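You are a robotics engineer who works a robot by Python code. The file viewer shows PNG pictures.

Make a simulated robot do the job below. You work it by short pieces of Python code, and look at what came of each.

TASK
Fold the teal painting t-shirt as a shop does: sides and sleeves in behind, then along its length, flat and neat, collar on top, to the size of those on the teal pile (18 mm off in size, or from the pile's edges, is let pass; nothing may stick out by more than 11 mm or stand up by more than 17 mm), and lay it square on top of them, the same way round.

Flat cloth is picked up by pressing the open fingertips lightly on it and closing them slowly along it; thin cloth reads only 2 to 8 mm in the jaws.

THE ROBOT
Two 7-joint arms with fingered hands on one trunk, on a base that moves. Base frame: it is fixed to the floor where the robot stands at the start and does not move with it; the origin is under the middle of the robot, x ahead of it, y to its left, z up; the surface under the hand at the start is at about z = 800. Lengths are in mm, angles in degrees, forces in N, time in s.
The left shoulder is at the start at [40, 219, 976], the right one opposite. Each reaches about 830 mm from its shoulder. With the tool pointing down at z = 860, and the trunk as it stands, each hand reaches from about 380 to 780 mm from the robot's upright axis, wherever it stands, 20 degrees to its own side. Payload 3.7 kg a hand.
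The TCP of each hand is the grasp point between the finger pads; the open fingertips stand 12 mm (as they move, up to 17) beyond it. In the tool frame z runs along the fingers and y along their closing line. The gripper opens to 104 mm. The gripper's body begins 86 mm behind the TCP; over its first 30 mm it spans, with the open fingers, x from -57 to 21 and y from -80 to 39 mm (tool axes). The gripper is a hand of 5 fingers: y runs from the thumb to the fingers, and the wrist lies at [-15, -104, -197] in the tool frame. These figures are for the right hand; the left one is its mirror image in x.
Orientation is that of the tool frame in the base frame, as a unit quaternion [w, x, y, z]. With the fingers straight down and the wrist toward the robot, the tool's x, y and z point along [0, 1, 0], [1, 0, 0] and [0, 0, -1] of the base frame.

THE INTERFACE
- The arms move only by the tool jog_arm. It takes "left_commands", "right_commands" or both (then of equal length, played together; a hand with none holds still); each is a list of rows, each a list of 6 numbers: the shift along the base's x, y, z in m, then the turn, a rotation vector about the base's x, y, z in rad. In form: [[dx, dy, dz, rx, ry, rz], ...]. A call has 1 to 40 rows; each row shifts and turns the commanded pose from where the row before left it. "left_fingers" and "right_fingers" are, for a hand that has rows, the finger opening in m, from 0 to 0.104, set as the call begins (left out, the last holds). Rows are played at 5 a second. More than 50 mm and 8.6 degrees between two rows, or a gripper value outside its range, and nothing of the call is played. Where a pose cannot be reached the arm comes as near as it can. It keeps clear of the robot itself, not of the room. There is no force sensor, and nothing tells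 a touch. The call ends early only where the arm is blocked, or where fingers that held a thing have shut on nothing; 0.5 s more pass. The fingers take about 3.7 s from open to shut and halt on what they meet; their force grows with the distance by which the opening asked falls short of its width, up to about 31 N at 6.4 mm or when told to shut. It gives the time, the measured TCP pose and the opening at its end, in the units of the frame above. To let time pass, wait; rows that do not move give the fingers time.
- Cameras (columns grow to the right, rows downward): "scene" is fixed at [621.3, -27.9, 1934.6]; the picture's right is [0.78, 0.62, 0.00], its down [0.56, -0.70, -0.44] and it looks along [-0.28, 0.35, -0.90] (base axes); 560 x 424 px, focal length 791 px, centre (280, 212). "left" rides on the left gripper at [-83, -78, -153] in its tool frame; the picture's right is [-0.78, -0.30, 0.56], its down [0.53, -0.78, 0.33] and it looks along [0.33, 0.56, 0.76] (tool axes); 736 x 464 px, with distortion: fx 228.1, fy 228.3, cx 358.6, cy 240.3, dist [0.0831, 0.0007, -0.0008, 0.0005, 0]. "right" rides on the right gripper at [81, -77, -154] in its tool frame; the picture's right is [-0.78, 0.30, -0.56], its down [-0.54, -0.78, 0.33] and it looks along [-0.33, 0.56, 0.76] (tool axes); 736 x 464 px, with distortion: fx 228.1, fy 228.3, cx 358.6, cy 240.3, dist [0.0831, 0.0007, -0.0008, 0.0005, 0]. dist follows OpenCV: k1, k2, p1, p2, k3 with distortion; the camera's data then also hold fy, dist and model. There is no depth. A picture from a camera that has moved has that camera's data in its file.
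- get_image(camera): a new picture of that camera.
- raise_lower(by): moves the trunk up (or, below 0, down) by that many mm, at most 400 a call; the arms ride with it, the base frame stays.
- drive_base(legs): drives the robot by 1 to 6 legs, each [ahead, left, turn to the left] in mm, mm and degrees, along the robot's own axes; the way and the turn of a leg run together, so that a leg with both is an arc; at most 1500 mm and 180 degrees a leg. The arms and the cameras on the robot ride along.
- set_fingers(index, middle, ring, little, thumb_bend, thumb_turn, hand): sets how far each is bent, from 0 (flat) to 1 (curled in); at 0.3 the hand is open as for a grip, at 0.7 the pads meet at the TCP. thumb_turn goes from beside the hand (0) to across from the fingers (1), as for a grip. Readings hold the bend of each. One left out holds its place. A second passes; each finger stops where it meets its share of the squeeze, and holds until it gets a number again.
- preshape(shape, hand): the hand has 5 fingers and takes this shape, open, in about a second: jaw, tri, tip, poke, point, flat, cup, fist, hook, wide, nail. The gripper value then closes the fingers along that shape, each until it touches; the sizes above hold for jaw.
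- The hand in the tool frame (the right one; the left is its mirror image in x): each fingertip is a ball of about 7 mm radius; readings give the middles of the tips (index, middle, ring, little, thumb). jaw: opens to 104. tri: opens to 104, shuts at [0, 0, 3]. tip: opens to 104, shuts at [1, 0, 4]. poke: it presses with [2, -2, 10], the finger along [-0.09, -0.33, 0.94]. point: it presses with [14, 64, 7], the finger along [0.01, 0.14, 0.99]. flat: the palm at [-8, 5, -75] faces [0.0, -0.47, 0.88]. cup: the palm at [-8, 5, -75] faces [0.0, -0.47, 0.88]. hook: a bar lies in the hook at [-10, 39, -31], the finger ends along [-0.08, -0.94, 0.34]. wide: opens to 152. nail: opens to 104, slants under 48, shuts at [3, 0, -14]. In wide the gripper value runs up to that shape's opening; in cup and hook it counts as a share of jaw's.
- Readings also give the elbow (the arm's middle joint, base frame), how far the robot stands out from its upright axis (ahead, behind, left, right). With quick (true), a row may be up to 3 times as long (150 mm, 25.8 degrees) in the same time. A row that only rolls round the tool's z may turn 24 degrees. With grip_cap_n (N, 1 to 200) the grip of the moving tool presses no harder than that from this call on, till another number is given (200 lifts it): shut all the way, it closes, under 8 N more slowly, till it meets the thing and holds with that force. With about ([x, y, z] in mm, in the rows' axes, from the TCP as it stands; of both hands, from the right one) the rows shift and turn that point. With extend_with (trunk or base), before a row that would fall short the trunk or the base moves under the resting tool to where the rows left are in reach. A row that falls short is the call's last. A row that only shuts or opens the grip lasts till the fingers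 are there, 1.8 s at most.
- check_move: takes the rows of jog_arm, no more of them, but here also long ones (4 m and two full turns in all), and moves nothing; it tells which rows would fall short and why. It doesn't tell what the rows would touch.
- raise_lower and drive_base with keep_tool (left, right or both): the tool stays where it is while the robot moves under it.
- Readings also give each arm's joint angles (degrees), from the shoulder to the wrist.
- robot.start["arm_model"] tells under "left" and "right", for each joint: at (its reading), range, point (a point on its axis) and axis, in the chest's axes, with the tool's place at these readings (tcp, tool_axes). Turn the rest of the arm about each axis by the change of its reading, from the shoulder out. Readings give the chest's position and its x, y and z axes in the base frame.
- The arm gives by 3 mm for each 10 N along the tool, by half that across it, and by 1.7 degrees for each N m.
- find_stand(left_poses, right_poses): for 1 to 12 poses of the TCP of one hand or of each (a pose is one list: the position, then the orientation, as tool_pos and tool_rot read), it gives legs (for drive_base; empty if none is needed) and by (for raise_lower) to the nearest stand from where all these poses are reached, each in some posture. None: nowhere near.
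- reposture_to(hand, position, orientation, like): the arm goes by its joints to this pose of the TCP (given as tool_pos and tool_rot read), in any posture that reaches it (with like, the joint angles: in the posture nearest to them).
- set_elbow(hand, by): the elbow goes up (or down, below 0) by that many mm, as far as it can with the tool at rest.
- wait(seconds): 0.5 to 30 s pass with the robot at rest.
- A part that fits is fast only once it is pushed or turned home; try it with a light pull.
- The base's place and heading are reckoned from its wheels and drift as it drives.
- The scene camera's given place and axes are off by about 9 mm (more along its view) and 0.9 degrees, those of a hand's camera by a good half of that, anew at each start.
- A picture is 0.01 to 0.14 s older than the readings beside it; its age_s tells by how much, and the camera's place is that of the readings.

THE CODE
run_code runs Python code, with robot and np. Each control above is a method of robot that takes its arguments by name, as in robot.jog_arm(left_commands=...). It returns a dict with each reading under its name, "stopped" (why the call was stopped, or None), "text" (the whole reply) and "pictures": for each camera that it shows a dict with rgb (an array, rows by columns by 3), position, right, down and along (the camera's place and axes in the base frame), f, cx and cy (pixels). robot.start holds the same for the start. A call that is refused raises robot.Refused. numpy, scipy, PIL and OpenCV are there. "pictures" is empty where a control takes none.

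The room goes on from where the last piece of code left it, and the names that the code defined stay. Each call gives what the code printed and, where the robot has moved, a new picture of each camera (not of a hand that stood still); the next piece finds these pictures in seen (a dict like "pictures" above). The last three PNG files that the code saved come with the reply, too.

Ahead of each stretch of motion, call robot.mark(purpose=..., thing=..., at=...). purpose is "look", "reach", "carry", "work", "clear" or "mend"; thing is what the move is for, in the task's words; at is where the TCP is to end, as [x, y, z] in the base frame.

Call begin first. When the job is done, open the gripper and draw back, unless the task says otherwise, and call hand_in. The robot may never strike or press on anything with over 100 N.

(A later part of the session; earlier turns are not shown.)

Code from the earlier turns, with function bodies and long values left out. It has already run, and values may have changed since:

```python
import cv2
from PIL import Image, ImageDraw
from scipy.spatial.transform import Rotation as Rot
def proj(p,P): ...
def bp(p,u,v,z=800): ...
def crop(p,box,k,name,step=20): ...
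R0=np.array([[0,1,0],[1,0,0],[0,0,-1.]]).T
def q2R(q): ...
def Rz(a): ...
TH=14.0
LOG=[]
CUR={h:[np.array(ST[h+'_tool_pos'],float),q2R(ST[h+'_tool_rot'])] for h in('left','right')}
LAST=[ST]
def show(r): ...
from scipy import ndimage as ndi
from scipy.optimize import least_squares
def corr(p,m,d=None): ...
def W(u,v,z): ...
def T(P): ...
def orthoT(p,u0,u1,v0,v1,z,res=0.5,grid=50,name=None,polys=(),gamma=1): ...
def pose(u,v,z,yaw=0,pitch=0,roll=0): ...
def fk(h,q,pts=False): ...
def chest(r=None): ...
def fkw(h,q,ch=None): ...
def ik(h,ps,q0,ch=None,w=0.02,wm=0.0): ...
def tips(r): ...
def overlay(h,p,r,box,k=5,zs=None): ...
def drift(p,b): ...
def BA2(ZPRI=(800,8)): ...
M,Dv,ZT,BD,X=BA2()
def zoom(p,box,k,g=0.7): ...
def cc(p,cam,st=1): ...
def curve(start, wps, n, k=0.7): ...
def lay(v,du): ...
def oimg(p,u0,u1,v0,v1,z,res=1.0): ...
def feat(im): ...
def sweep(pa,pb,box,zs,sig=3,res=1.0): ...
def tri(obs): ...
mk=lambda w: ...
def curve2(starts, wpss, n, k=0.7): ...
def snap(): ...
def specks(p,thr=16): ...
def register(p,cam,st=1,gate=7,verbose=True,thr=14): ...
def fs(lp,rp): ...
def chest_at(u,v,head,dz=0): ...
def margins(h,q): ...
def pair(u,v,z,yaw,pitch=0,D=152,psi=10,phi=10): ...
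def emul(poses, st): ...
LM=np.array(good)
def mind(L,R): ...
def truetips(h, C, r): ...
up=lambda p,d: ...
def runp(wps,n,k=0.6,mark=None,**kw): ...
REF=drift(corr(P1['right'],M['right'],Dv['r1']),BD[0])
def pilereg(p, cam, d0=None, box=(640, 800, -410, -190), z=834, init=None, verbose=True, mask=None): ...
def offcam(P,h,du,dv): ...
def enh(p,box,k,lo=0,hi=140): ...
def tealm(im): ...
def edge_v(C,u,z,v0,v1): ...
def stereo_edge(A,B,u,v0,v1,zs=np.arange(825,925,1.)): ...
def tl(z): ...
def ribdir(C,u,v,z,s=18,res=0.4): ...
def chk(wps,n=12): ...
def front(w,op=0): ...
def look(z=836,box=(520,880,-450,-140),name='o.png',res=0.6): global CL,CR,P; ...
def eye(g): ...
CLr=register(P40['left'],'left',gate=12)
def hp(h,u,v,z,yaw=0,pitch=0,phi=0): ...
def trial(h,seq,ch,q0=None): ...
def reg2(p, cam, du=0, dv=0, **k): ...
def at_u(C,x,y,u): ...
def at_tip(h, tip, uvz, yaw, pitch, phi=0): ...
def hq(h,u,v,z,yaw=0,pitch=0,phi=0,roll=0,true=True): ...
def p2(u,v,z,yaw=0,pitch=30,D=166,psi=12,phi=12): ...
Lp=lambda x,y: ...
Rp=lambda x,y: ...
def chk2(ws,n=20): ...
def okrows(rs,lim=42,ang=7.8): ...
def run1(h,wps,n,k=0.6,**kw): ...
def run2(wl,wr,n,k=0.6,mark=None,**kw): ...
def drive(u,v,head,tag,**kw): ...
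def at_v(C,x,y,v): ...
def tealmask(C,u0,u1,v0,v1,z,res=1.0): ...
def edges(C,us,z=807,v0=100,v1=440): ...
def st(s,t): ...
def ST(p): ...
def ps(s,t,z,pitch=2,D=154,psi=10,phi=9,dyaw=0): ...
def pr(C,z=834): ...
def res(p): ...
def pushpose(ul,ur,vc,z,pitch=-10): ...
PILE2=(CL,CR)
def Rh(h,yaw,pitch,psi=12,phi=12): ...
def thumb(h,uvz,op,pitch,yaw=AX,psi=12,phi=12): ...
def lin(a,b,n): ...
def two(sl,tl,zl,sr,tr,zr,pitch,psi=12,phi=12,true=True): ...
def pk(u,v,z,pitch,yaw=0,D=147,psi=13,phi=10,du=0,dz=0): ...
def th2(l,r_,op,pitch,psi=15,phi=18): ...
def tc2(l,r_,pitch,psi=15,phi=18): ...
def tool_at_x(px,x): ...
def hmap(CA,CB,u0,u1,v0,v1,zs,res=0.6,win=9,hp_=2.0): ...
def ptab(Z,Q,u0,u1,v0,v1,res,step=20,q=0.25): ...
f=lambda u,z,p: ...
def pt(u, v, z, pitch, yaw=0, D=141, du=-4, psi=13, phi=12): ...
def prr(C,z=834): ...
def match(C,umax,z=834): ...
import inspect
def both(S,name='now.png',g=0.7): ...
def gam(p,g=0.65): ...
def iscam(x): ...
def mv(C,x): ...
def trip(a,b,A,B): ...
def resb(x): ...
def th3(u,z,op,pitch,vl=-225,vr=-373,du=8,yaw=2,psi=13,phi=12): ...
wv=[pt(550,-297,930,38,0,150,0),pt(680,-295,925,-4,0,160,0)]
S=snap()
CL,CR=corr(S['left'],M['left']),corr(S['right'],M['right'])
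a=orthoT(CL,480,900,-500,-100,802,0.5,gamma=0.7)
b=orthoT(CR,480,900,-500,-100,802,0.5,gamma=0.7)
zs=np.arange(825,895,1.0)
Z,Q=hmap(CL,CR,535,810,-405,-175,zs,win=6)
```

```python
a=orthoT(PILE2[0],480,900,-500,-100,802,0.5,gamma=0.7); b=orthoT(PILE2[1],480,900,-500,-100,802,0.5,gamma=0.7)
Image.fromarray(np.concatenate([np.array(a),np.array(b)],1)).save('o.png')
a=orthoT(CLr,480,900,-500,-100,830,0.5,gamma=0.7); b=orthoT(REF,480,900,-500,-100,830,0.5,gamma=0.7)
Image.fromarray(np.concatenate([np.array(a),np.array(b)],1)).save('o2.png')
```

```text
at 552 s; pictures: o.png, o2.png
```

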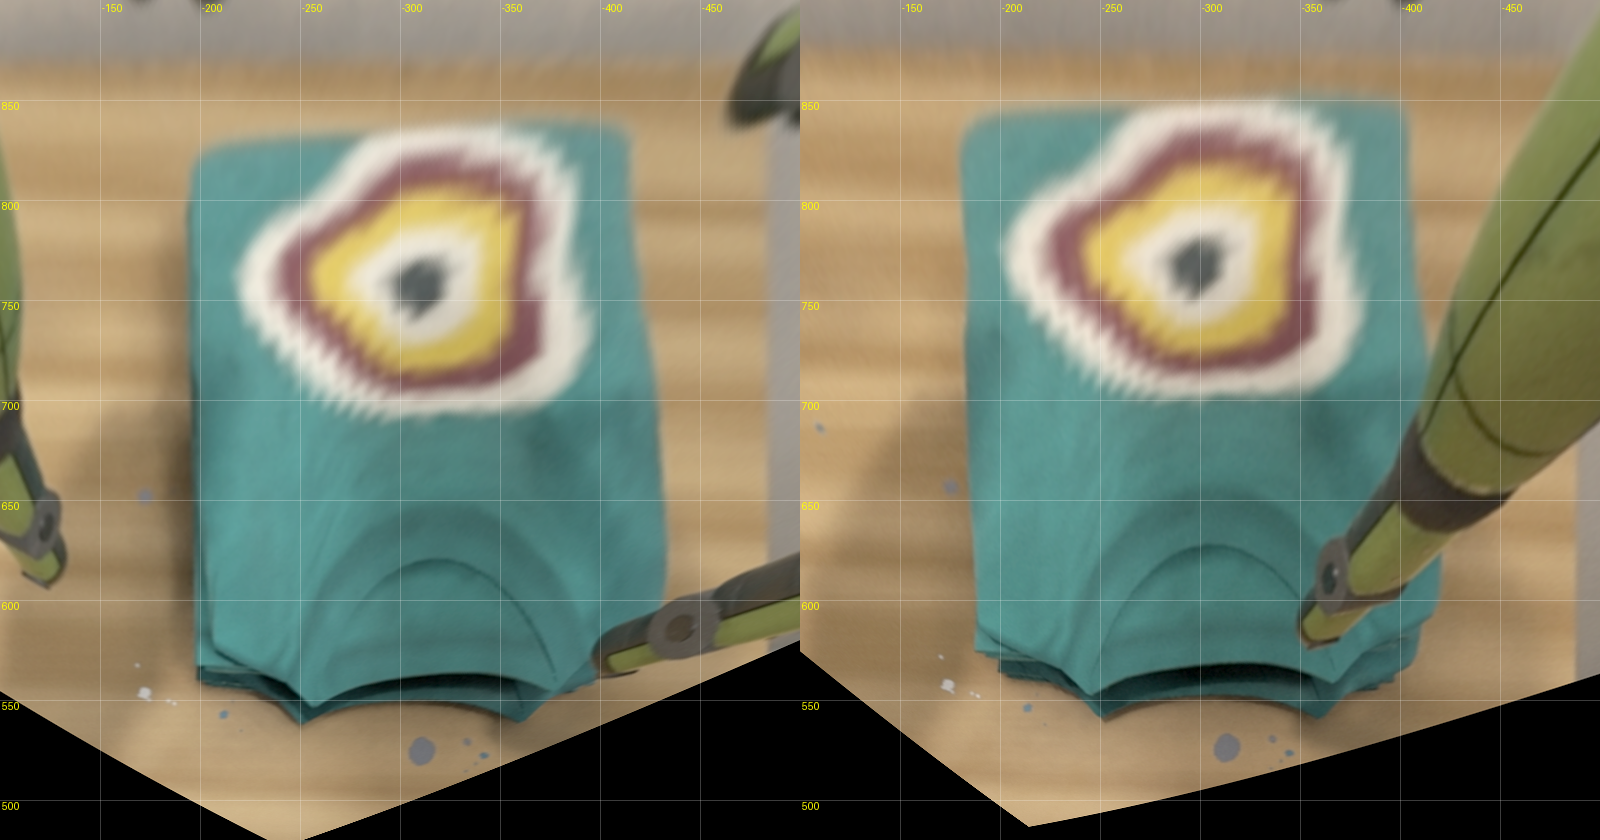

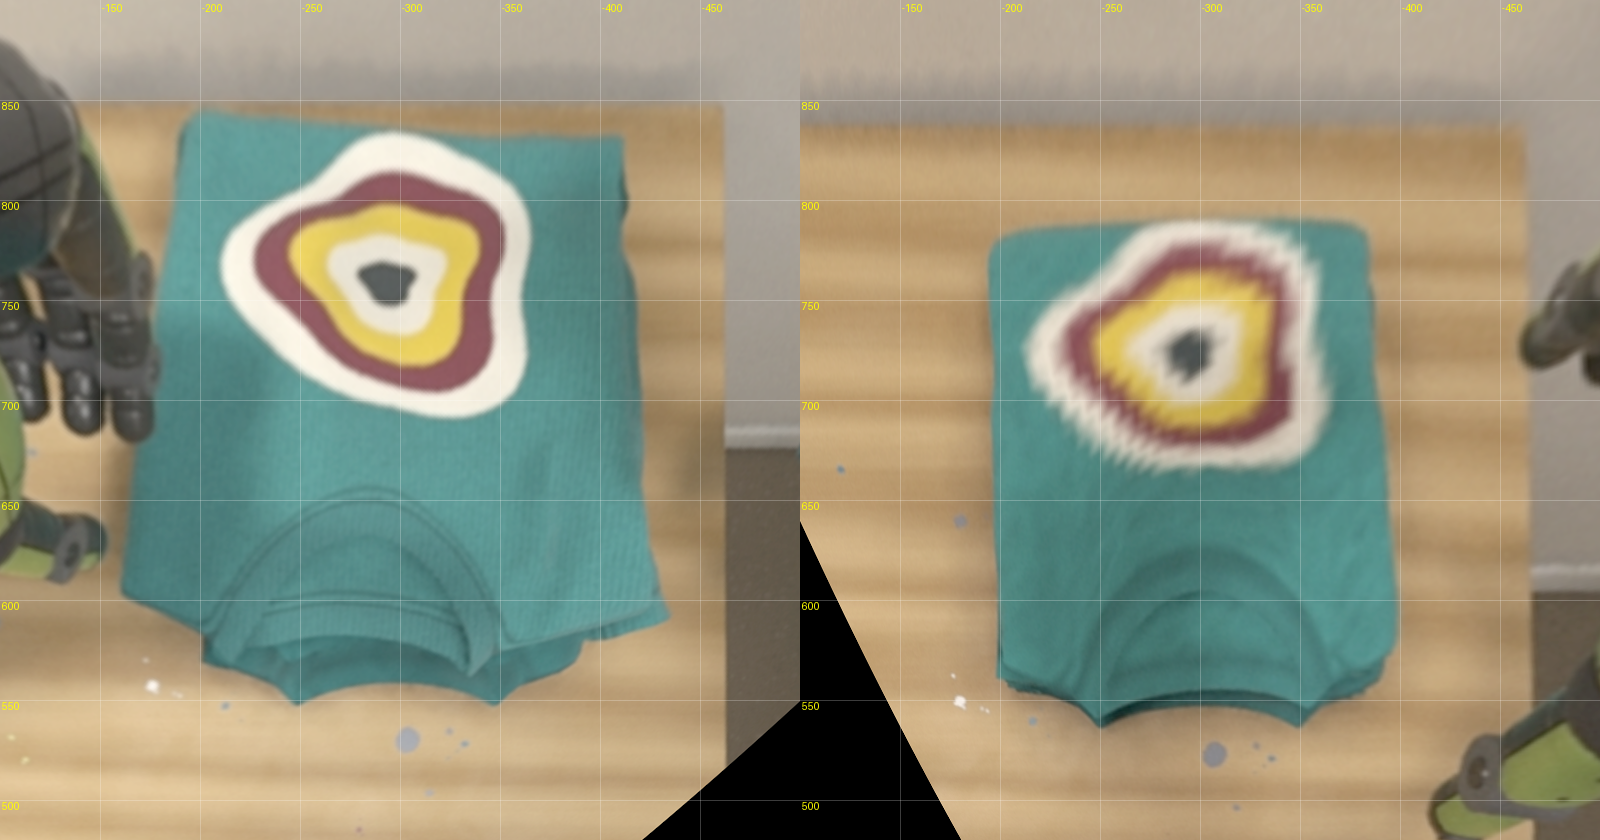

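```python
crop(S['left'],(340,130,540,300),5,'a.png'); crop(S['right'],(210,110,410,300),5,'b.png')
LMT=np.array([T(p) for p in LM]); sel=(LMT[:,0]>440)&(LMT[:,1]<-60); print(LMT[sel].round(1))
for nm,C in(('L',CL),('R',CR),('P2L',PILE2[0]),('P2R',PILE2[1])):
    print(nm,[T(bp(C,*s[0],802))[:2].round(1).tolist() for s in specks(C,14) if 440<T(bp(C,*s[0],802))[0]<700 and -400<T(bp(C,*s[0],802))[1]<-100])
```

```text
[[ 680.1 -106.9  802.2]
 [ 588.3  -85.7  802.2]
 [ 651.8 -172.1  802.2]
 [ 553.7 -171.9  802.2]
 [ 542.6 -211.6  802.2]
 [ 525.6  -95.8  802.2]
 [ 513.4 -103.3  802.2]]
L [[536.7, -335.4], [530.0, -343.9], [526.0, -339.8], [522.1, -334.8], [574.3, -169.4], [502.9, -324.8], [560.6, -173.2], [555.8, -186.9], [555.8, -186.9]]
R [[536.9, -334.3], [526.1, -338.8], [522.1, -333.8]]
P2L [[522.4, -341.8], [529.1, -333.4], [518.3, -337.6], [514.7, -332.7], [542.8, -211.6], [534.9, -220.3], [549.0, -185.8], [549.0, -185.8]]
P2R [[686.2, -109.7], [552.2, -188.7], [546.1, -213.5], [537.9, -222.3], [530.5, -336.1], [523.7, -344.5], [519.7, -340.3]]
at 552 s; pictures: a.png, b.png
```

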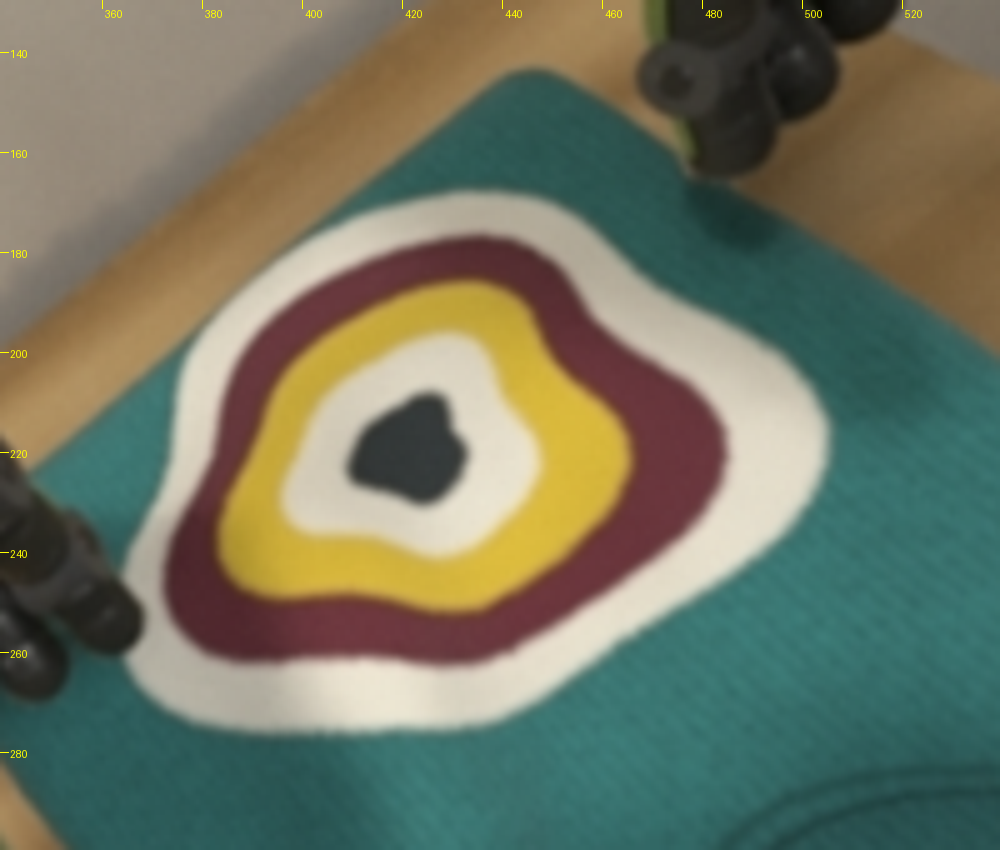

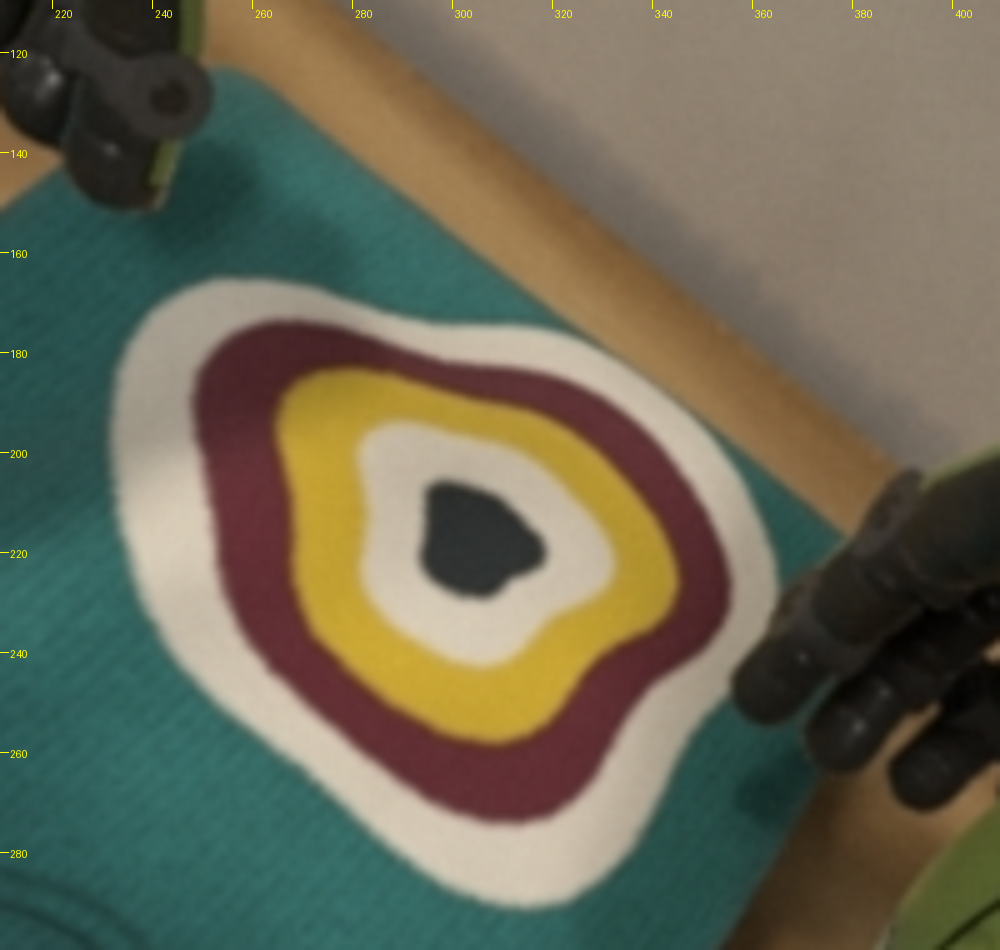

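```python
SPOT={'big':(525.3,-311.5),'s':(529.5,-334.0),'blue':(522.7,-342.5),'a':(518.6,-338.3),'b':(515,-333.2),'white':(553.7,-171.9),'g':(651.8,-172.1),'bl2':(542.6,-211.6),'w2':(567.3,-168.3),'low':(495.5,-323)}
def wallpix(C,vs,u0=850,u1=900):
    out=[]
    for v in vs:
        us=np.arange(u0,u1,0.25); P_=np.array([W(u,v,802) for u in us]); uv=proj(C,P_)
        if not np.all(np.isfinite(uv)) or uv.min()<2 or uv[:,0].max()>733 or uv[:,1].max()>461: continue
        c=np.stack([ndi.map_coordinates(C['rgb'][...,k].astype(float),[uv[:,1],uv[:,0]],order=1) for k in range(3)],1)
        s=(c[:,0]-c[:,2])/(c[:,0]+1)
        a,b=s[:20].mean(),s[-20:].mean()
        if a<0.35 or b>0.25 or c[:,0].min()<60: continue
        out.append(uv[np.argmax(s<(a+b)/2)])
    return out
def cents(C,z=870):
    u0,u1,v0,v1,res=660,810,-390,-200,0.25
    im=oimg(C,u0,u1,v0,v1,z,res); R_,G_,B_=im[...,0],im[...,1],im[...,2]
    def big(m):
        l,n=ndi.label(m); k=np.argmax(np.bincount(l.ravel())[1:])+1; return ndi.binary_fill_holes(l==k)
    yel=big((G_>1.6*B_)&(G_>110)&(G_>0.72*R_)&(R_>G_)&(B_<0.45*R_))
    eye=big(ndi.binary_erosion(yel,iterations=30)&(R_<120)); wh=big(ndi.binary_erosion(yel,iterations=8)&(B_>120))
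    out=[]
    for m in(eye,wh,yel):
        y,x=ndi.center_of_mass(m); out.append(proj(C,W(u1-y*res,v1-x*res,z)))
    return out
def bundle(CL,CR,spL,spR,cor,vb=True):
    wl,wr=[wallpix(C,np.arange(-460,-60,20)) for C in(CL,CR)]
    def f(x):
        A,B=mv(CL,x[:6]),mv(CR,x[6:12]); o=[]
        for C,sp,wp in((A,spL,wl),(B,spR,wr)):
            for k,uv in sp.items(): o+=list((T(bp(C,*uv,802))[:2]-SPOT[k])/0.7)
            for uv in wp: o.append((T(bp(C,*uv,802))[0]-867.5-x[12])/1.5)
        for k in spL:
            if k in spR: o+=list((bp(A,*spL[k],802)-bp(B,*spR[k],802))[:2]/0.3)
        for a,b in cor:
            P_=trip(a,b,A,B); o+=list((proj(A,P_)-a)/0.25)+list((proj(B,P_)-b)/0.25)
        m=(x[:3]+x[6:9])/2; d=(x[:3]-x[6:9])
        return np.r_[o,m[:2]/12,m[2]/3,d/3,x[3:6]/0.5,x[9:12]/0.5,x[12]/1.5]
    s=least_squares(f,np.zeros(13),loss='soft_l1')
    if vb: print('bundle',T(s.x[:3]).round(1),s.x[3:6].round(2),T(s.x[6:9]).round(1),s.x[9:].round(2),'cost',round(s.cost,1),len(wl),len(wr))
    return mv(CL,s.x[:6]),mv(CR,s.x[6:12])
spL={'big':(592.7,387.6),'s':(610,366),'blue':(629.3,369),'a':(631,377),'b':(631.5,385.5),'white':(435.7,437),'w2':(423,422)}
spR={'big':(151.6,412.2),'s':(182.3,421),'blue':(182,437.4),'a':(172.5,440.8),'b':(162,443.6)}
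cl,cr=cents(CL),cents(CR); print(cl,cr)
cor=list(zip(cl,cr))+[((527.5,425),(59,351)),((663,353),(186,443.5))]
HA,HB=bundle(CL,CR,spL,spR,cor)
for a,b in cor: print(tri([(HA,a),(HB,b)]))
Z,Q=hmap(HA,HB,530,805,-405,-175,zs,win=6); ptab(Z,Q,530,805,-405,-175,0.6,15,0.3)
def hshow(Z,Q,name='h.png',lo=840,hi=885,q=0.3):
    im=cv2.applyColorMap((np.clip((Z-lo)/(hi-lo),0,1)*255).astype(np.uint8),cv2.COLORMAP_TURBO)[...,::-1].copy(); im[Q<q]=0
    Image.fromarray(im).resize((im.shape[1]*2,im.shape[0]*2),Image.NEAREST).save(name)
hshow(Z,Q)
```

```text
[array([421.3027088 , 219.72186909]), array([421.47244053, 219.33030516]), array([421.66700191, 219.93486668])] [array([304.9026139 , 217.48848968]), array([304.91124224, 217.43396247]), array([304.52329417, 217.97974036])]
bundle [-5.3  0.3 -1.3] [ 0.04  0.42 -0.15] [-7.3  0.8 -4. ] [-0.2   0.17 -0.12  1.27] cost 5.4 12 13
(array([ 713.3, -298.5,  868.3]), [array([-0.1, -0.1]), array([-0.1,  0.1])])
(array([ 713. , -298.7,  869.3]), [array([-0.,  0.]), array([ 0., -0.])])
(array([ 712.7, -298.6,  868.3]), [array([-0.,  0.]), array([ 0., -0.])])
(array([ 538.8, -247.4,  849.3]), [array([0., 0.]), array([ 0., -0.])])
(array([ 535.3, -348. ,  852.3]), [array([0., 0.]), array([0., 0.])])
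     -185 -200 -215 -230 -245 -260 -275 -290 -305 -320 -335 -350 -365 -380 -395
 795    .    .    .    .  856  858  860  860  858  854  857  854    .    .    .
 780    .    .    .    .  864  865  865  865  865  864  865  866    .    .    .
 765    .    .    .    .  867  866  867  868  869  864  865  866    .    .  839
 750  857    .    .    .  868  868  868  869  869  866  865  866  868  867  840
 735    .    .  894  871  871  871  870  870  870  868  867  866  871  887  863
 720    .    .  894  869  871  871  872  871  868  868  868  867  867  888  830
 705  860  886  865  868  869  870  870  867  865  866  867  866  867  867    .
 690  860  863  863  864  870  872  870  866  864  864  864  864  866  867    .
 675  859  858  862  866  869  872  867  860  860  863  863  863  865  865  861
 660  855    .  862  869  871  870  863  858  857  863  863  862  863  865    .
 645    .    .    .    .  871  870  856  855  856  858  859  859  861    .    .
 630    .    .  861  856  870    .  855  856  857  857  857  858  860  860  859
 615  888  853  867  870  869  858  856  857  857  857  857  857  858  861    .
 600  850    .    .  871  864  861  858  858  859  859  858  858  859  862  862
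 585    .  868    .  873  864  863  860  859  860  860  859  859  862    .    .
 570    .    .    .  865  865  861  856  853  853  855  858  859  860  886  878
 555    .    .    .  864    .    .  846  837  845  849  856  858  859  889  881
 540    .    .    .  842  851  831  829  830  840  825  831  848    .  893  886
at 552 s; pictures: h.png
```

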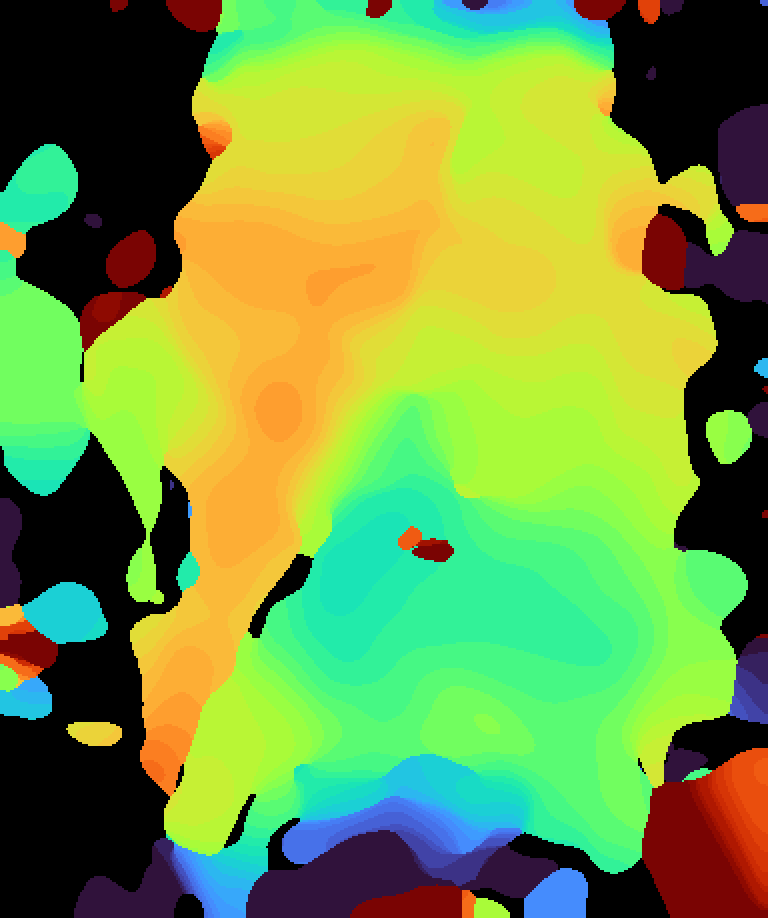

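```python
def outline(C,z,u0=500,u1=830,v0=-440,v1=-150,res=0.5):
    im=oimg(C,u0,u1,v0,v1,z,res); m=(im[...,1]>im[...,0]*1.15)&(im[...,2]>im[...,0]*1.05)
    m=ndi.binary_opening(m,iterations=2); l,n=ndi.label(m); k=np.argmax(np.bincount(l.ravel())[1:])+1
    m=ndi.binary_fill_holes(ndi.binary_closing(l==k,iterations=40,border_value=0))
    c=max(cv2.findContours(m.astype(np.uint8),cv2.RETR_EXTERNAL,cv2.CHAIN_APPROX_NONE)[0],key=len)[:,0]
    return [(u1-y*res,v1-x*res) for x,y in c[::4]]
PO=[(540,-250),(560,-213),(566,-199),(650,-197),(740,-193),(775,-193),(784,-200),(789,-290),(792,-370),(786,-382),(740,-385),(680,-391),(600,-398),(575,-396),(562,-380),(542,-350),(550,-300),(540,-250)]
a=orthoT(REF,500,830,-440,-150,830,0.45,gamma=0.7,polys=[PO]); b=orthoT(HA,500,830,-440,-150,856,0.45,gamma=0.7,polys=[PO]); c=orthoT(HB,500,830,-440,-150,856,0.45,gamma=0.7,polys=[PO])
Image.fromarray(np.concatenate([np.array(a),np.array(b),np.array(c)],1)).save('o.png')
Zp,Qp=hmap(PILE2[0],PILE2[1],530,805,-405,-175,np.arange(812,860,1.0),win=8,hp_=4); ptab(Zp,Qp,530,805,-405,-175,0.6,15,0.3)
```

```text
-185 -200 -215 -230 -245 -260 -275 -290 -305 -320 -335 -350 -365 -380 -395
 795  834  835  835  837  843  842  859  843  855  839  815  814  837  831  824
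 780  840  843  845  846  846  843  844  846  845  839  834  833  833  827  825
 765  848  848  850  852  839  837  836  850  853  844  829  829  832  829  824
 750  823  851  840  842  840  838  837  845  859  828  829  830  832  828  824
 735  824  839  839  839  840  839  837  841  828  829  829  830  833  828  827
 720  832  832  832  815  814  813  812  831  831  829  828  829  832  831  829
 705  837    .  833  816  816  814  814  833  833  832  830  830  834  833  829
 690  823  823    .  818  818  818    .  837  838  836  834  833  835  834    .
 675  824  824  825  831  832  831    .  846  844  839  837  836  836    .  813
 660  825  824  826  832  833  833  843  849  847  842  839  838  836  814  814
 645  826  827  831  833  833  834  854  851  850  847  843  833  834  842  840
 630  827  827  830  833  833  834  856  854  854  855  815  815    .  842  841
 615  828  829  831  832  833  834  836  839  839    .  824  821    .    .    .
 600  820  831  832  832  832  833  835  839    .    .  816  823  847    .    .
 585  819  833  833  831  831  832  832  837  826  822    .    .    .    .    .
 570    .    .    .  812  831  832  834  838  840  835    .    .    .    .    .
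 555    .    .    .  812  813  836  838  839  843  843  836  812  812    .    .
 540    .    .  853  814  814  835  838  838  841  845    .  814  812    .    .
at 552 s; pictures: o.png
```

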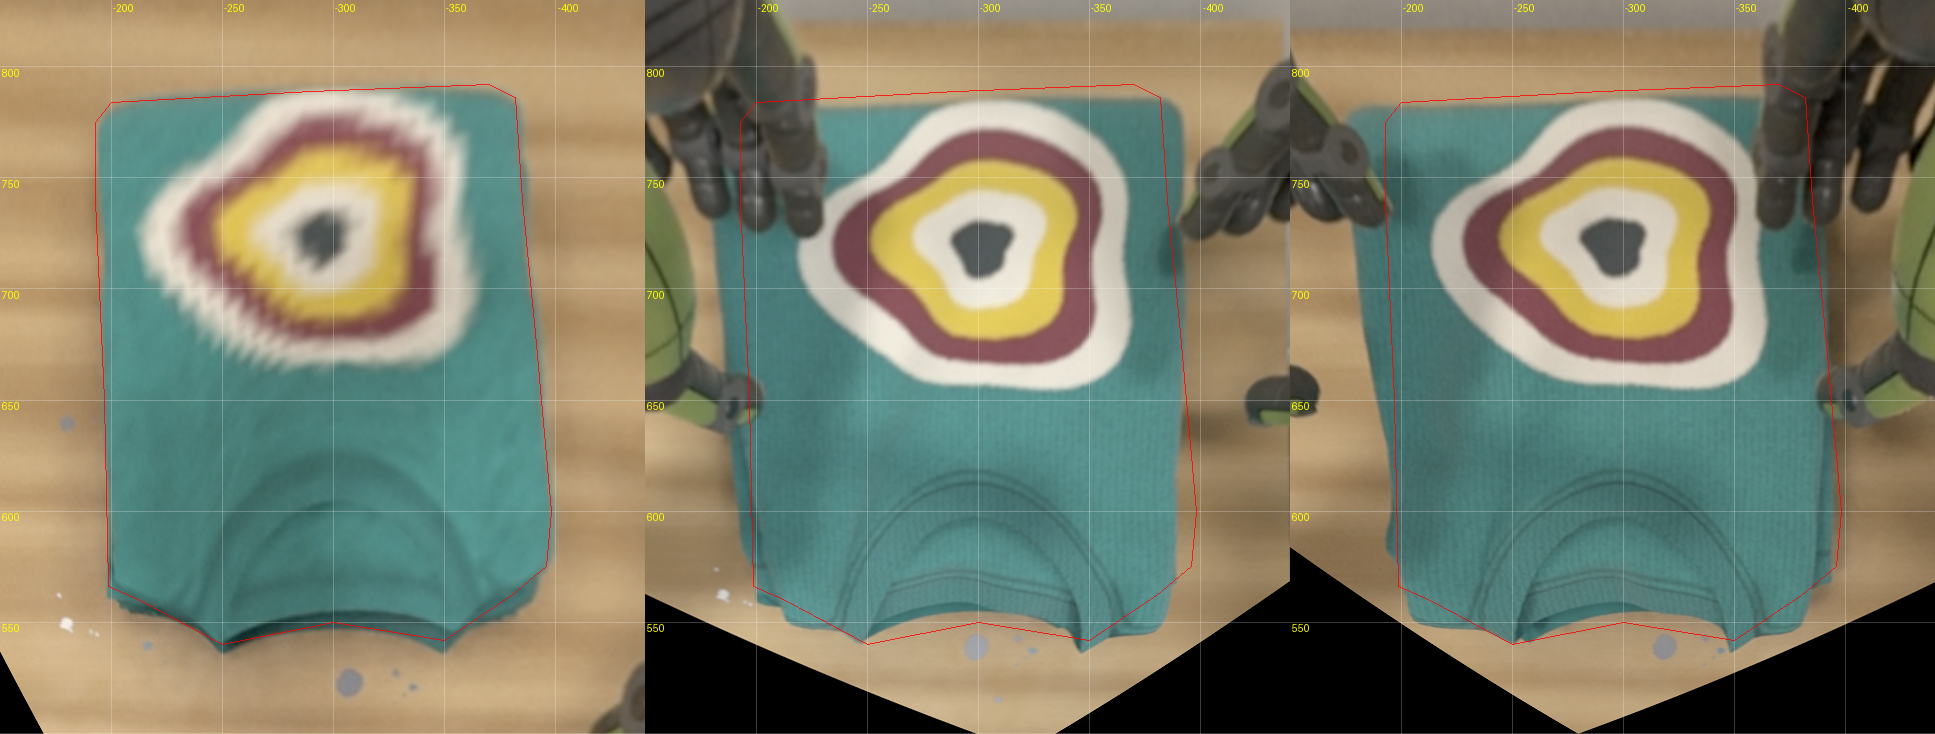

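```python
def flatpose(h,u,v,z,yaw,tilt=0,roll=0):
    # (u,v,z): the palm's point; yaw: way the fingers point, from +u to the left; tilt>0: finger ends lower than the palm
    Rr=Rz(TH+yaw)@Rot.from_euler('x',roll,degrees=True).as_matrix()@Rot.from_euler('y',-(28.1-tilt),degrees=True).as_matrix()@R0
    palm=np.array([-8 if h=='right' else 8,5,-75.])
    return (W(u,v,z)-Rr@palm,Rr)
def desc(h,ps):
    s=1 if h=='right' else -1
    for nm,q in(('cam',[81,-77,-154]),('wrist',[-15,-104,-197]),('tipmid',[-11,106,-19]),('tcp',[0,0,0])):
        print('   ',nm,T(ps[0]+ps[1]@(np.array(q)*[s,1,1])).round(),end='')
    print()
for h,a in(('left',(610,-232,852,-17,4)),('left',(670,-232,852,-15,4)),('right',(715,-365,852,60,4)),('right',(680,-365,852,20,4)),('right',(700,-365,852,45,4))):
    ps=flatpose(h,*a); print(h,a); desc(h,ps); trial(h,[ps],chest())
print(robot.start['arm_model']['left'].keys() if isinstance(robot.start['arm_model']['left'],dict) else robot.start['arm_model']['left'][0])
```

```text
left (610, -232, 852, -17, 4)
    cam [ 482. -286.  891.]    wrist [ 469. -182.  919.]    tipmid [ 721. -263.  842.]    tcp [ 633. -247.  781.]
left  err 0.0 q [  76.   21. -102.   94.    9.  -62.   94.] min margin 44.0 elbow [ 418.   94. 1007.] wrist [ 469. -182.  919.]
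left (670, -232, 852, -15, 4)
    cam [ 544. -290.  891.]    wrist [ 528. -187.  919.]    tipmid [ 782. -259.  842.]    tcp [ 693. -246.  781.]
left  err 0.0 q [  77.   17. -102.   79.   13.  -53.   91.] min margin 40.0 elbow [ 422.   72. 1011.] wrist [ 527. -186.  919.]
right (715, -365, 852, 60, 4)
    cam [ 584. -413.  891.]    wrist [ 646. -498.  919.]    tipmid [ 775. -267.  842.]    tcp [ 721. -338.  781.]
right  err 5.8 q [ 72.   5. -45.   8. 109. -63. -91.] min margin 6.0 elbow [ 361. -450. 1000.] wrist [ 639. -496.  920.]
right (680, -365, 852, 20, 4)
    cam [ 549. -318.  891.]    wrist [ 542. -423.  919.]    tipmid [ 789. -328.  842.]    tcp [ 702. -349.  781.]
right  err 0.0 q [ 56.  28. -64.  74.  39. -30.  24.] min margin 51.0 elbow [ 284. -563.  933.] wrist [ 542. -423.  919.]
right (700, -365, 852, 45, 4)
    cam [ 561. -378.  891.]    wrist [ 599. -476.  919.]    tipmid [ 783. -286.  842.]    tcp [ 713. -341.  781.]
right  err 0.0 q [ 59.  20. -53.  50.  97. -41. -54.] min margin 43.0 elbow [ 311. -526.  939.] wrist [ 599. -476.  919.]
dict_keys(['at', 'range', 'point', 'axis', 'slides', 'tcp', 'tool_axes'])
at 552 s; pictures: none, as the robot has not moved
```

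```python
robot.mark(purpose='reach',thing='folded teal t-shirt, to pat it flat',at=CUR['right'][0].round().tolist())
r=robot.preshape(shape='flat',hand='left'); r=robot.preshape(shape='flat',hand='right'); LAST[0]=r; LOG.append(('flat',r)); show(r); tips(r)
S=snap(); both(S)
```

```text
t 553.4 stopped None base [84.6, -157.1, 6.7] chest [88.9, -157.8, 1086.2]
  left [711.7, -44.4, 924.3] [0.055, 0.694, 0.71, -0.103] w 96.1 j [99.5, 21.2, -99.6, 71.1, 83.0, -55.8, 53.6] elb [385.9, 194.0, 1133.2]
  right [750.7, -200.0, 924.9] [-0.115, 0.521, 0.846, 0.029] w 96.1 j [85.4, 25.8, -72.2, 59.4, 82.6, -66.4, 15.4] elb [455.0, -458.2, 1069.0]
left tcp [ 679.8 -215.3  924.3] bend [0.0, 0.0, 0.0, 0.01, 0.32, 0.0] 
   tool [[-11.4, 95.7, -25.4], [11.7, 106.0, -19.5], [32.3, 97.9, -24.1], [54.8, 75.3, -35.7], [-42.0, 56.4, -46.6]] 
   lowest z [937.8 926.3 926.7 934.6 968. ]
right tcp [ 680.  -375.7  924.9] bend [0.02, 0.02, 0.07, 0.08, 0.73, 0.18] 
   tool [[11.6, 94.2, -21.6], [-9.9, 104.2, -17.0], [-32.9, 89.9, -16.8], [-53.4, 71.7, -31.7], [46.6, 52.3, -45.4]] 
   lowest z [934.8 924.8 920.5 931.7 968.8]
at 553 s; pictures: scene, right, left, now.png
```

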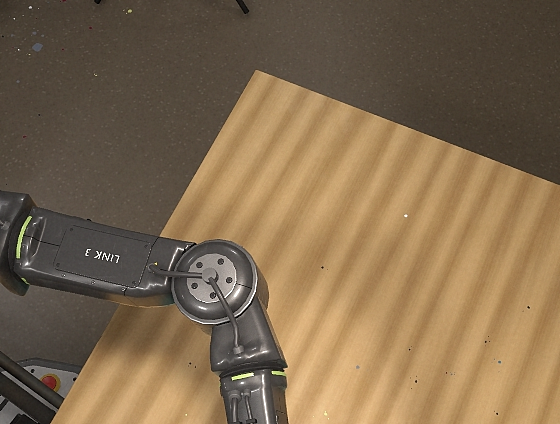

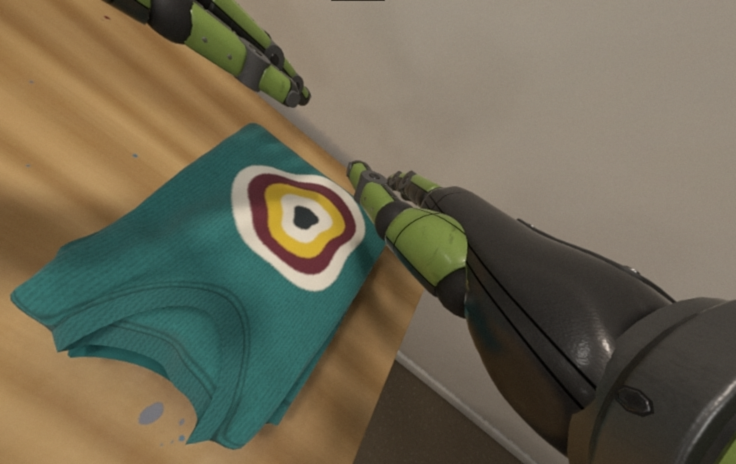

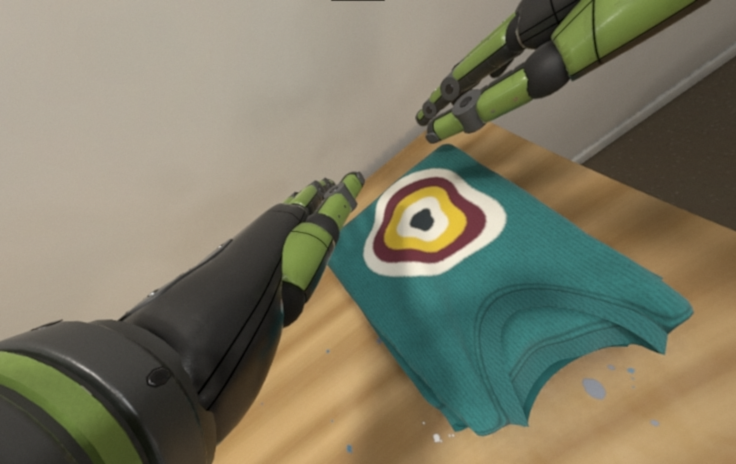

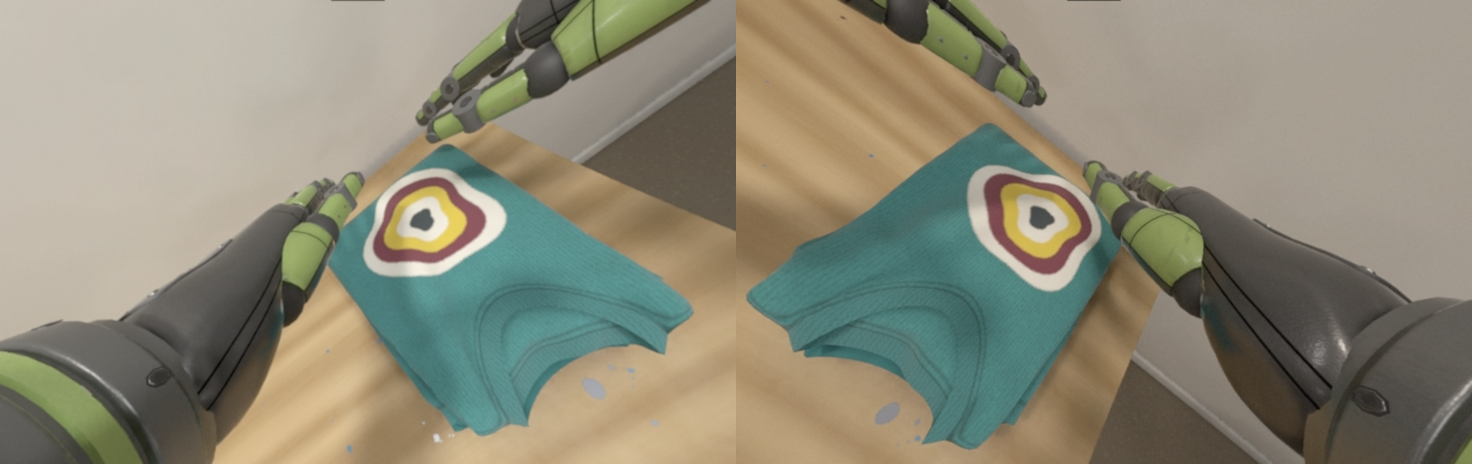

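```python
def spotpix(C,names,guess=(7,-0.5)):
    out={}
    for k in names:
        c=np.array(SPOT[k])+guess; hw={'big':11,'white':6}.get(k,4.5); res=0.2
        uv0=proj(C,W(*c,802))
        if not(8<uv0[0]<728 and 8<uv0[1]<456): continue
        for it in range(2):
            im=oimg(C,c[0]-hw,c[0]+hw,c[1]-hw,c[1]+hw,802,res); s=im[...,2]/(im[...,0]+1); s=cv2.GaussianBlur(s,(0,0),2)
            bg=np.median(np.r_[s[0],s[-1],s[:,0],s[:,-1]]); w=np.clip(s-bg-0.4*(s.max()-bg),0,None)
            if s.max()-bg<0.08 or (im[...,1]>im[...,0]*1.15).mean()>0.02: c=None; break
            l,n=ndi.label(w>0); w=w*(l==l.ravel()[s.argmax()]); y,x=ndi.center_of_mass(w>0); c=np.array([c[0]+hw-y*res,c[1]+hw-x*res])
        if c is not None: out[k]=proj(C,W(*c,802))
    return out
def measure(S,guess=(7,-0.5),zc=868,extra=()):
    CL,CR=corr(S['left'],M['left']),corr(S['right'],M['right'])
    sl,sr=[spotpix(C,('big','s','blue','white','g','bl2','low'),guess) for C in(CL,CR)]; print(list(sl),list(sr))
    cor=list(zip(cents(CL,zc),cents(CR,zc)))+list(extra)
    HA,HB=bundle(CL,CR,sl,sr,cor); print('eye',tri([(HA,cor[0][0]),(HB,cor[0][1])])[0])
    return HA,HB
SH2=S; HA,HB=measure(S)
zs=np.arange(838,884,1.0)
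Z,Q=hmap(HA,HB,530,805,-405,-170,zs,win=6); ptab(Z,Q,530,805,-405,-170,0.6,15,0.25); hshow(Z,Q,q=0.2); Z0,Q0=Z,Q
b=orthoT(HA,500,830,-440,-150,860,0.45,gamma=0.7,polys=[PO]); c=orthoT(HB,500,830,-440,-150,860,0.45,gamma=0.7,polys=[PO])
Image.fromarray(np.concatenate([np.array(b),np.array(c)],1)).save('o.png')
```

```text
['big', 's', 'blue', 'white', 'low'] ['big', 's']
bundle [-4.1  0.6 -0.9] [-0.07  0.55 -0.22] [-5.8  0.3 -3.3] [-0.14  0.43 -0.1   1.25] cost 23.1 8 8
eye [ 713.6 -298.5  869.2]
     -180 -195 -210 -225 -240 -255 -270 -285 -300 -315 -330 -345 -360 -375 -390
 795    .    .    .    .    .    .  857  860  855  838  847    .    .    .    .
 780    .  838    .  862  861  861  866  866  865  855  861  862    .  883    .
 765    .    .  856  863  868  867  867  868  870  864  865  866  865  880    .
 750    .    .    .  870  870  869  869  869  870  866  866  866  867  881    .
 735  863  863  869  871  872  872  871  871  872  869  868  867  867  867    .
 720  862  862  869  870  872  872  873  872  870  869  869  868  868  868  868
 705  862  862  866  867  870  871  872  869  866  866  868  867  867  868  868
 690  862  862  865  865  869  872  871  868  865  864  865  865  866  867  860
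 675  860  860  864  866  869  872  871  862  860  864  864  864  865  866  860
 660  855  855  863  864  871  872  866  860  858  865  864  863  863  865    .
 645  852  854  863  864  872  872  865  856  877  858  860  860  861  863  859
 630  878  855    .  864  871  870  856  856  857  858  858  859  860  861  860
 615  883  855    .  870  871  860  857  857  858  858  858  858  858  861  862
 600  852    .    .  872  871  863  859  858  859  860  859  859  859  862  863
 585    .    .  870  874  865  864  862  859  860  861  861  860  861  865    .
 570    .    .    .  876  866  862  856  854  853  855  856  860  860  849  879
 555    .    .    .  858  865  858  847  838  845  850  847  858  860    .  883
 540    .    .    .    .  851  852    .  838  838  842    .  848    .    .    .
at 553 s; pictures: h.png, o.png
```

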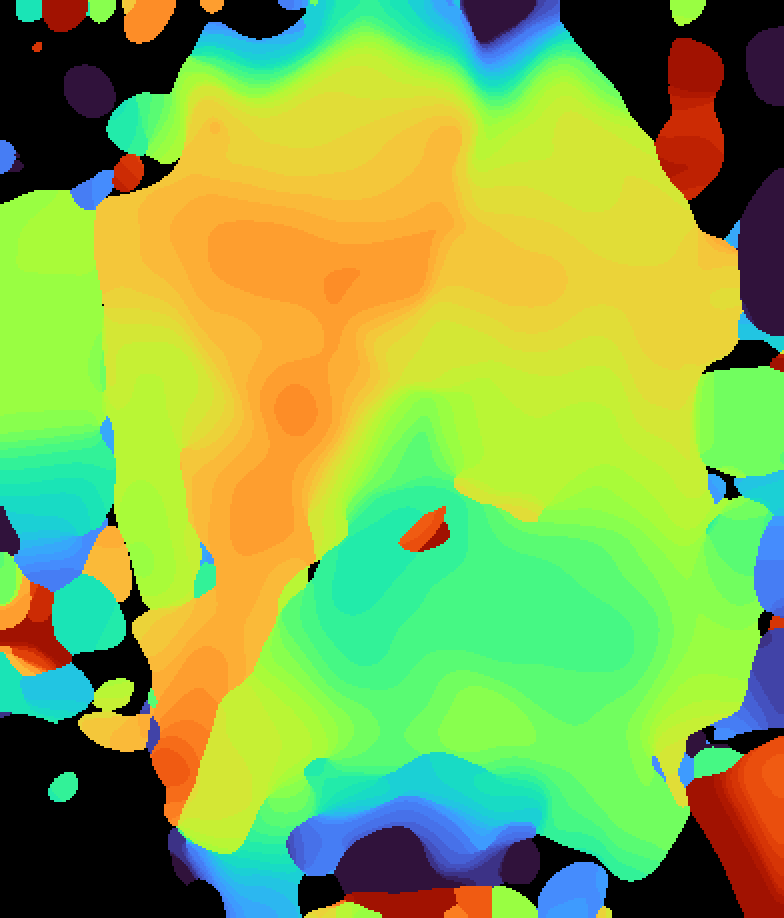

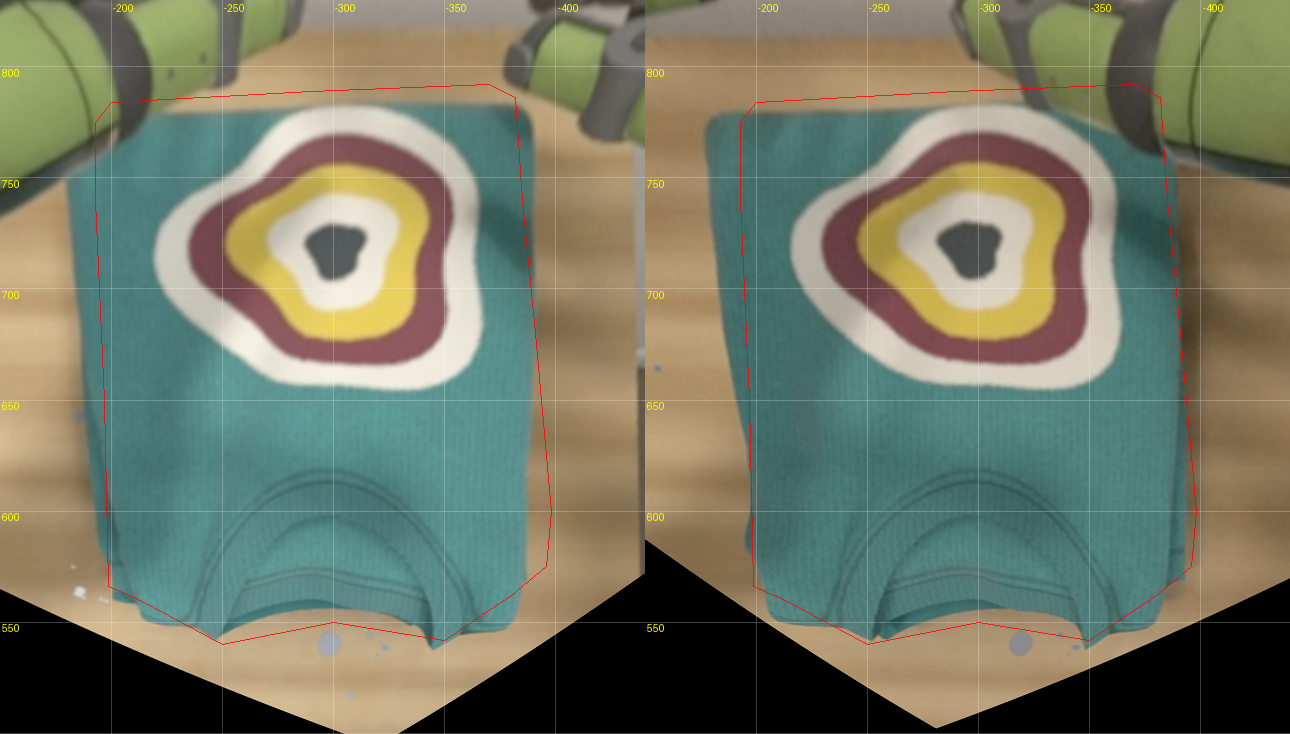

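```python
HOV={h:[CUR[h][0].copy(),CUR[h][1].copy()] for h in CUR}
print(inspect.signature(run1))
def ftips(h,r=None):
    r=r or LAST[0]; t=np.array(r[h+'_tool_pos']); Rr=q2R(r[h+'_tool_rot']); F=np.array(r[h+'_fingertips'])
    print(h,'tips',[T(t+Rr@f).round().tolist() for f in F],'bend',r[h+'_bend'])
a1=(622,-234,-17,3)
wp=[flatpose('left',a1[0],a1[1],z,a1[2],a1[3]) for z in(915,885,866)]
trial('left',wp,chest()); desc('left',wp[-1])
r=run1('left',wp,16,mark=('work','folded teal t-shirt: pat it flat'),tag='pat1'); ftips('left')
S=snap(); both(S)
```

```text
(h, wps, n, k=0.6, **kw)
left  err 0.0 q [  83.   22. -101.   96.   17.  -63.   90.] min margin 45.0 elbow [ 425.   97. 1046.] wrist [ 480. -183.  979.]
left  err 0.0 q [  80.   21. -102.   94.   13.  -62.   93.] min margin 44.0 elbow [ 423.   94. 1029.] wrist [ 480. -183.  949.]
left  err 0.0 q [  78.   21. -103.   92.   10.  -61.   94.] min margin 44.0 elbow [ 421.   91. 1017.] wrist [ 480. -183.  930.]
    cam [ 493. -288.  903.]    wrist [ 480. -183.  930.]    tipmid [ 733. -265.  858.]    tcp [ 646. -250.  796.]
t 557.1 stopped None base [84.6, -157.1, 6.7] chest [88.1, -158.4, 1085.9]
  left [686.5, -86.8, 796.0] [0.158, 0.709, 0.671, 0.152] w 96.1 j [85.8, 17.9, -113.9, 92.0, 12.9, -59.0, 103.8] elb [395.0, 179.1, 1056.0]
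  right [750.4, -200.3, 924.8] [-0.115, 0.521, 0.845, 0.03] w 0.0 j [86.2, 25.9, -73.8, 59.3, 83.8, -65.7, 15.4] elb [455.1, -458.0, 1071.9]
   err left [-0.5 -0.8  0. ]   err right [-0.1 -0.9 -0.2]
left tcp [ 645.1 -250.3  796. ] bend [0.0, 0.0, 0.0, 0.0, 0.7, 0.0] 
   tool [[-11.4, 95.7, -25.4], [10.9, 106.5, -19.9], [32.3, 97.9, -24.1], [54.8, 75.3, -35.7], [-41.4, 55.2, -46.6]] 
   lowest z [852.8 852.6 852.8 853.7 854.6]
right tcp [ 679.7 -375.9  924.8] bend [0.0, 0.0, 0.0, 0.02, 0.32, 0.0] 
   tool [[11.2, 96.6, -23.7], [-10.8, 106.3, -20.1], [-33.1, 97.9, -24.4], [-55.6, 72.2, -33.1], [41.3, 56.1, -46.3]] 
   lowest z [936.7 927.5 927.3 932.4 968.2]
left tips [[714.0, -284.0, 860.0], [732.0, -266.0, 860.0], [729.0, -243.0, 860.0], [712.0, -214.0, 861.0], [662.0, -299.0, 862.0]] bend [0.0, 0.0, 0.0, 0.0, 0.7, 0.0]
at 558 s; pictures: scene, right, left, now.png
```

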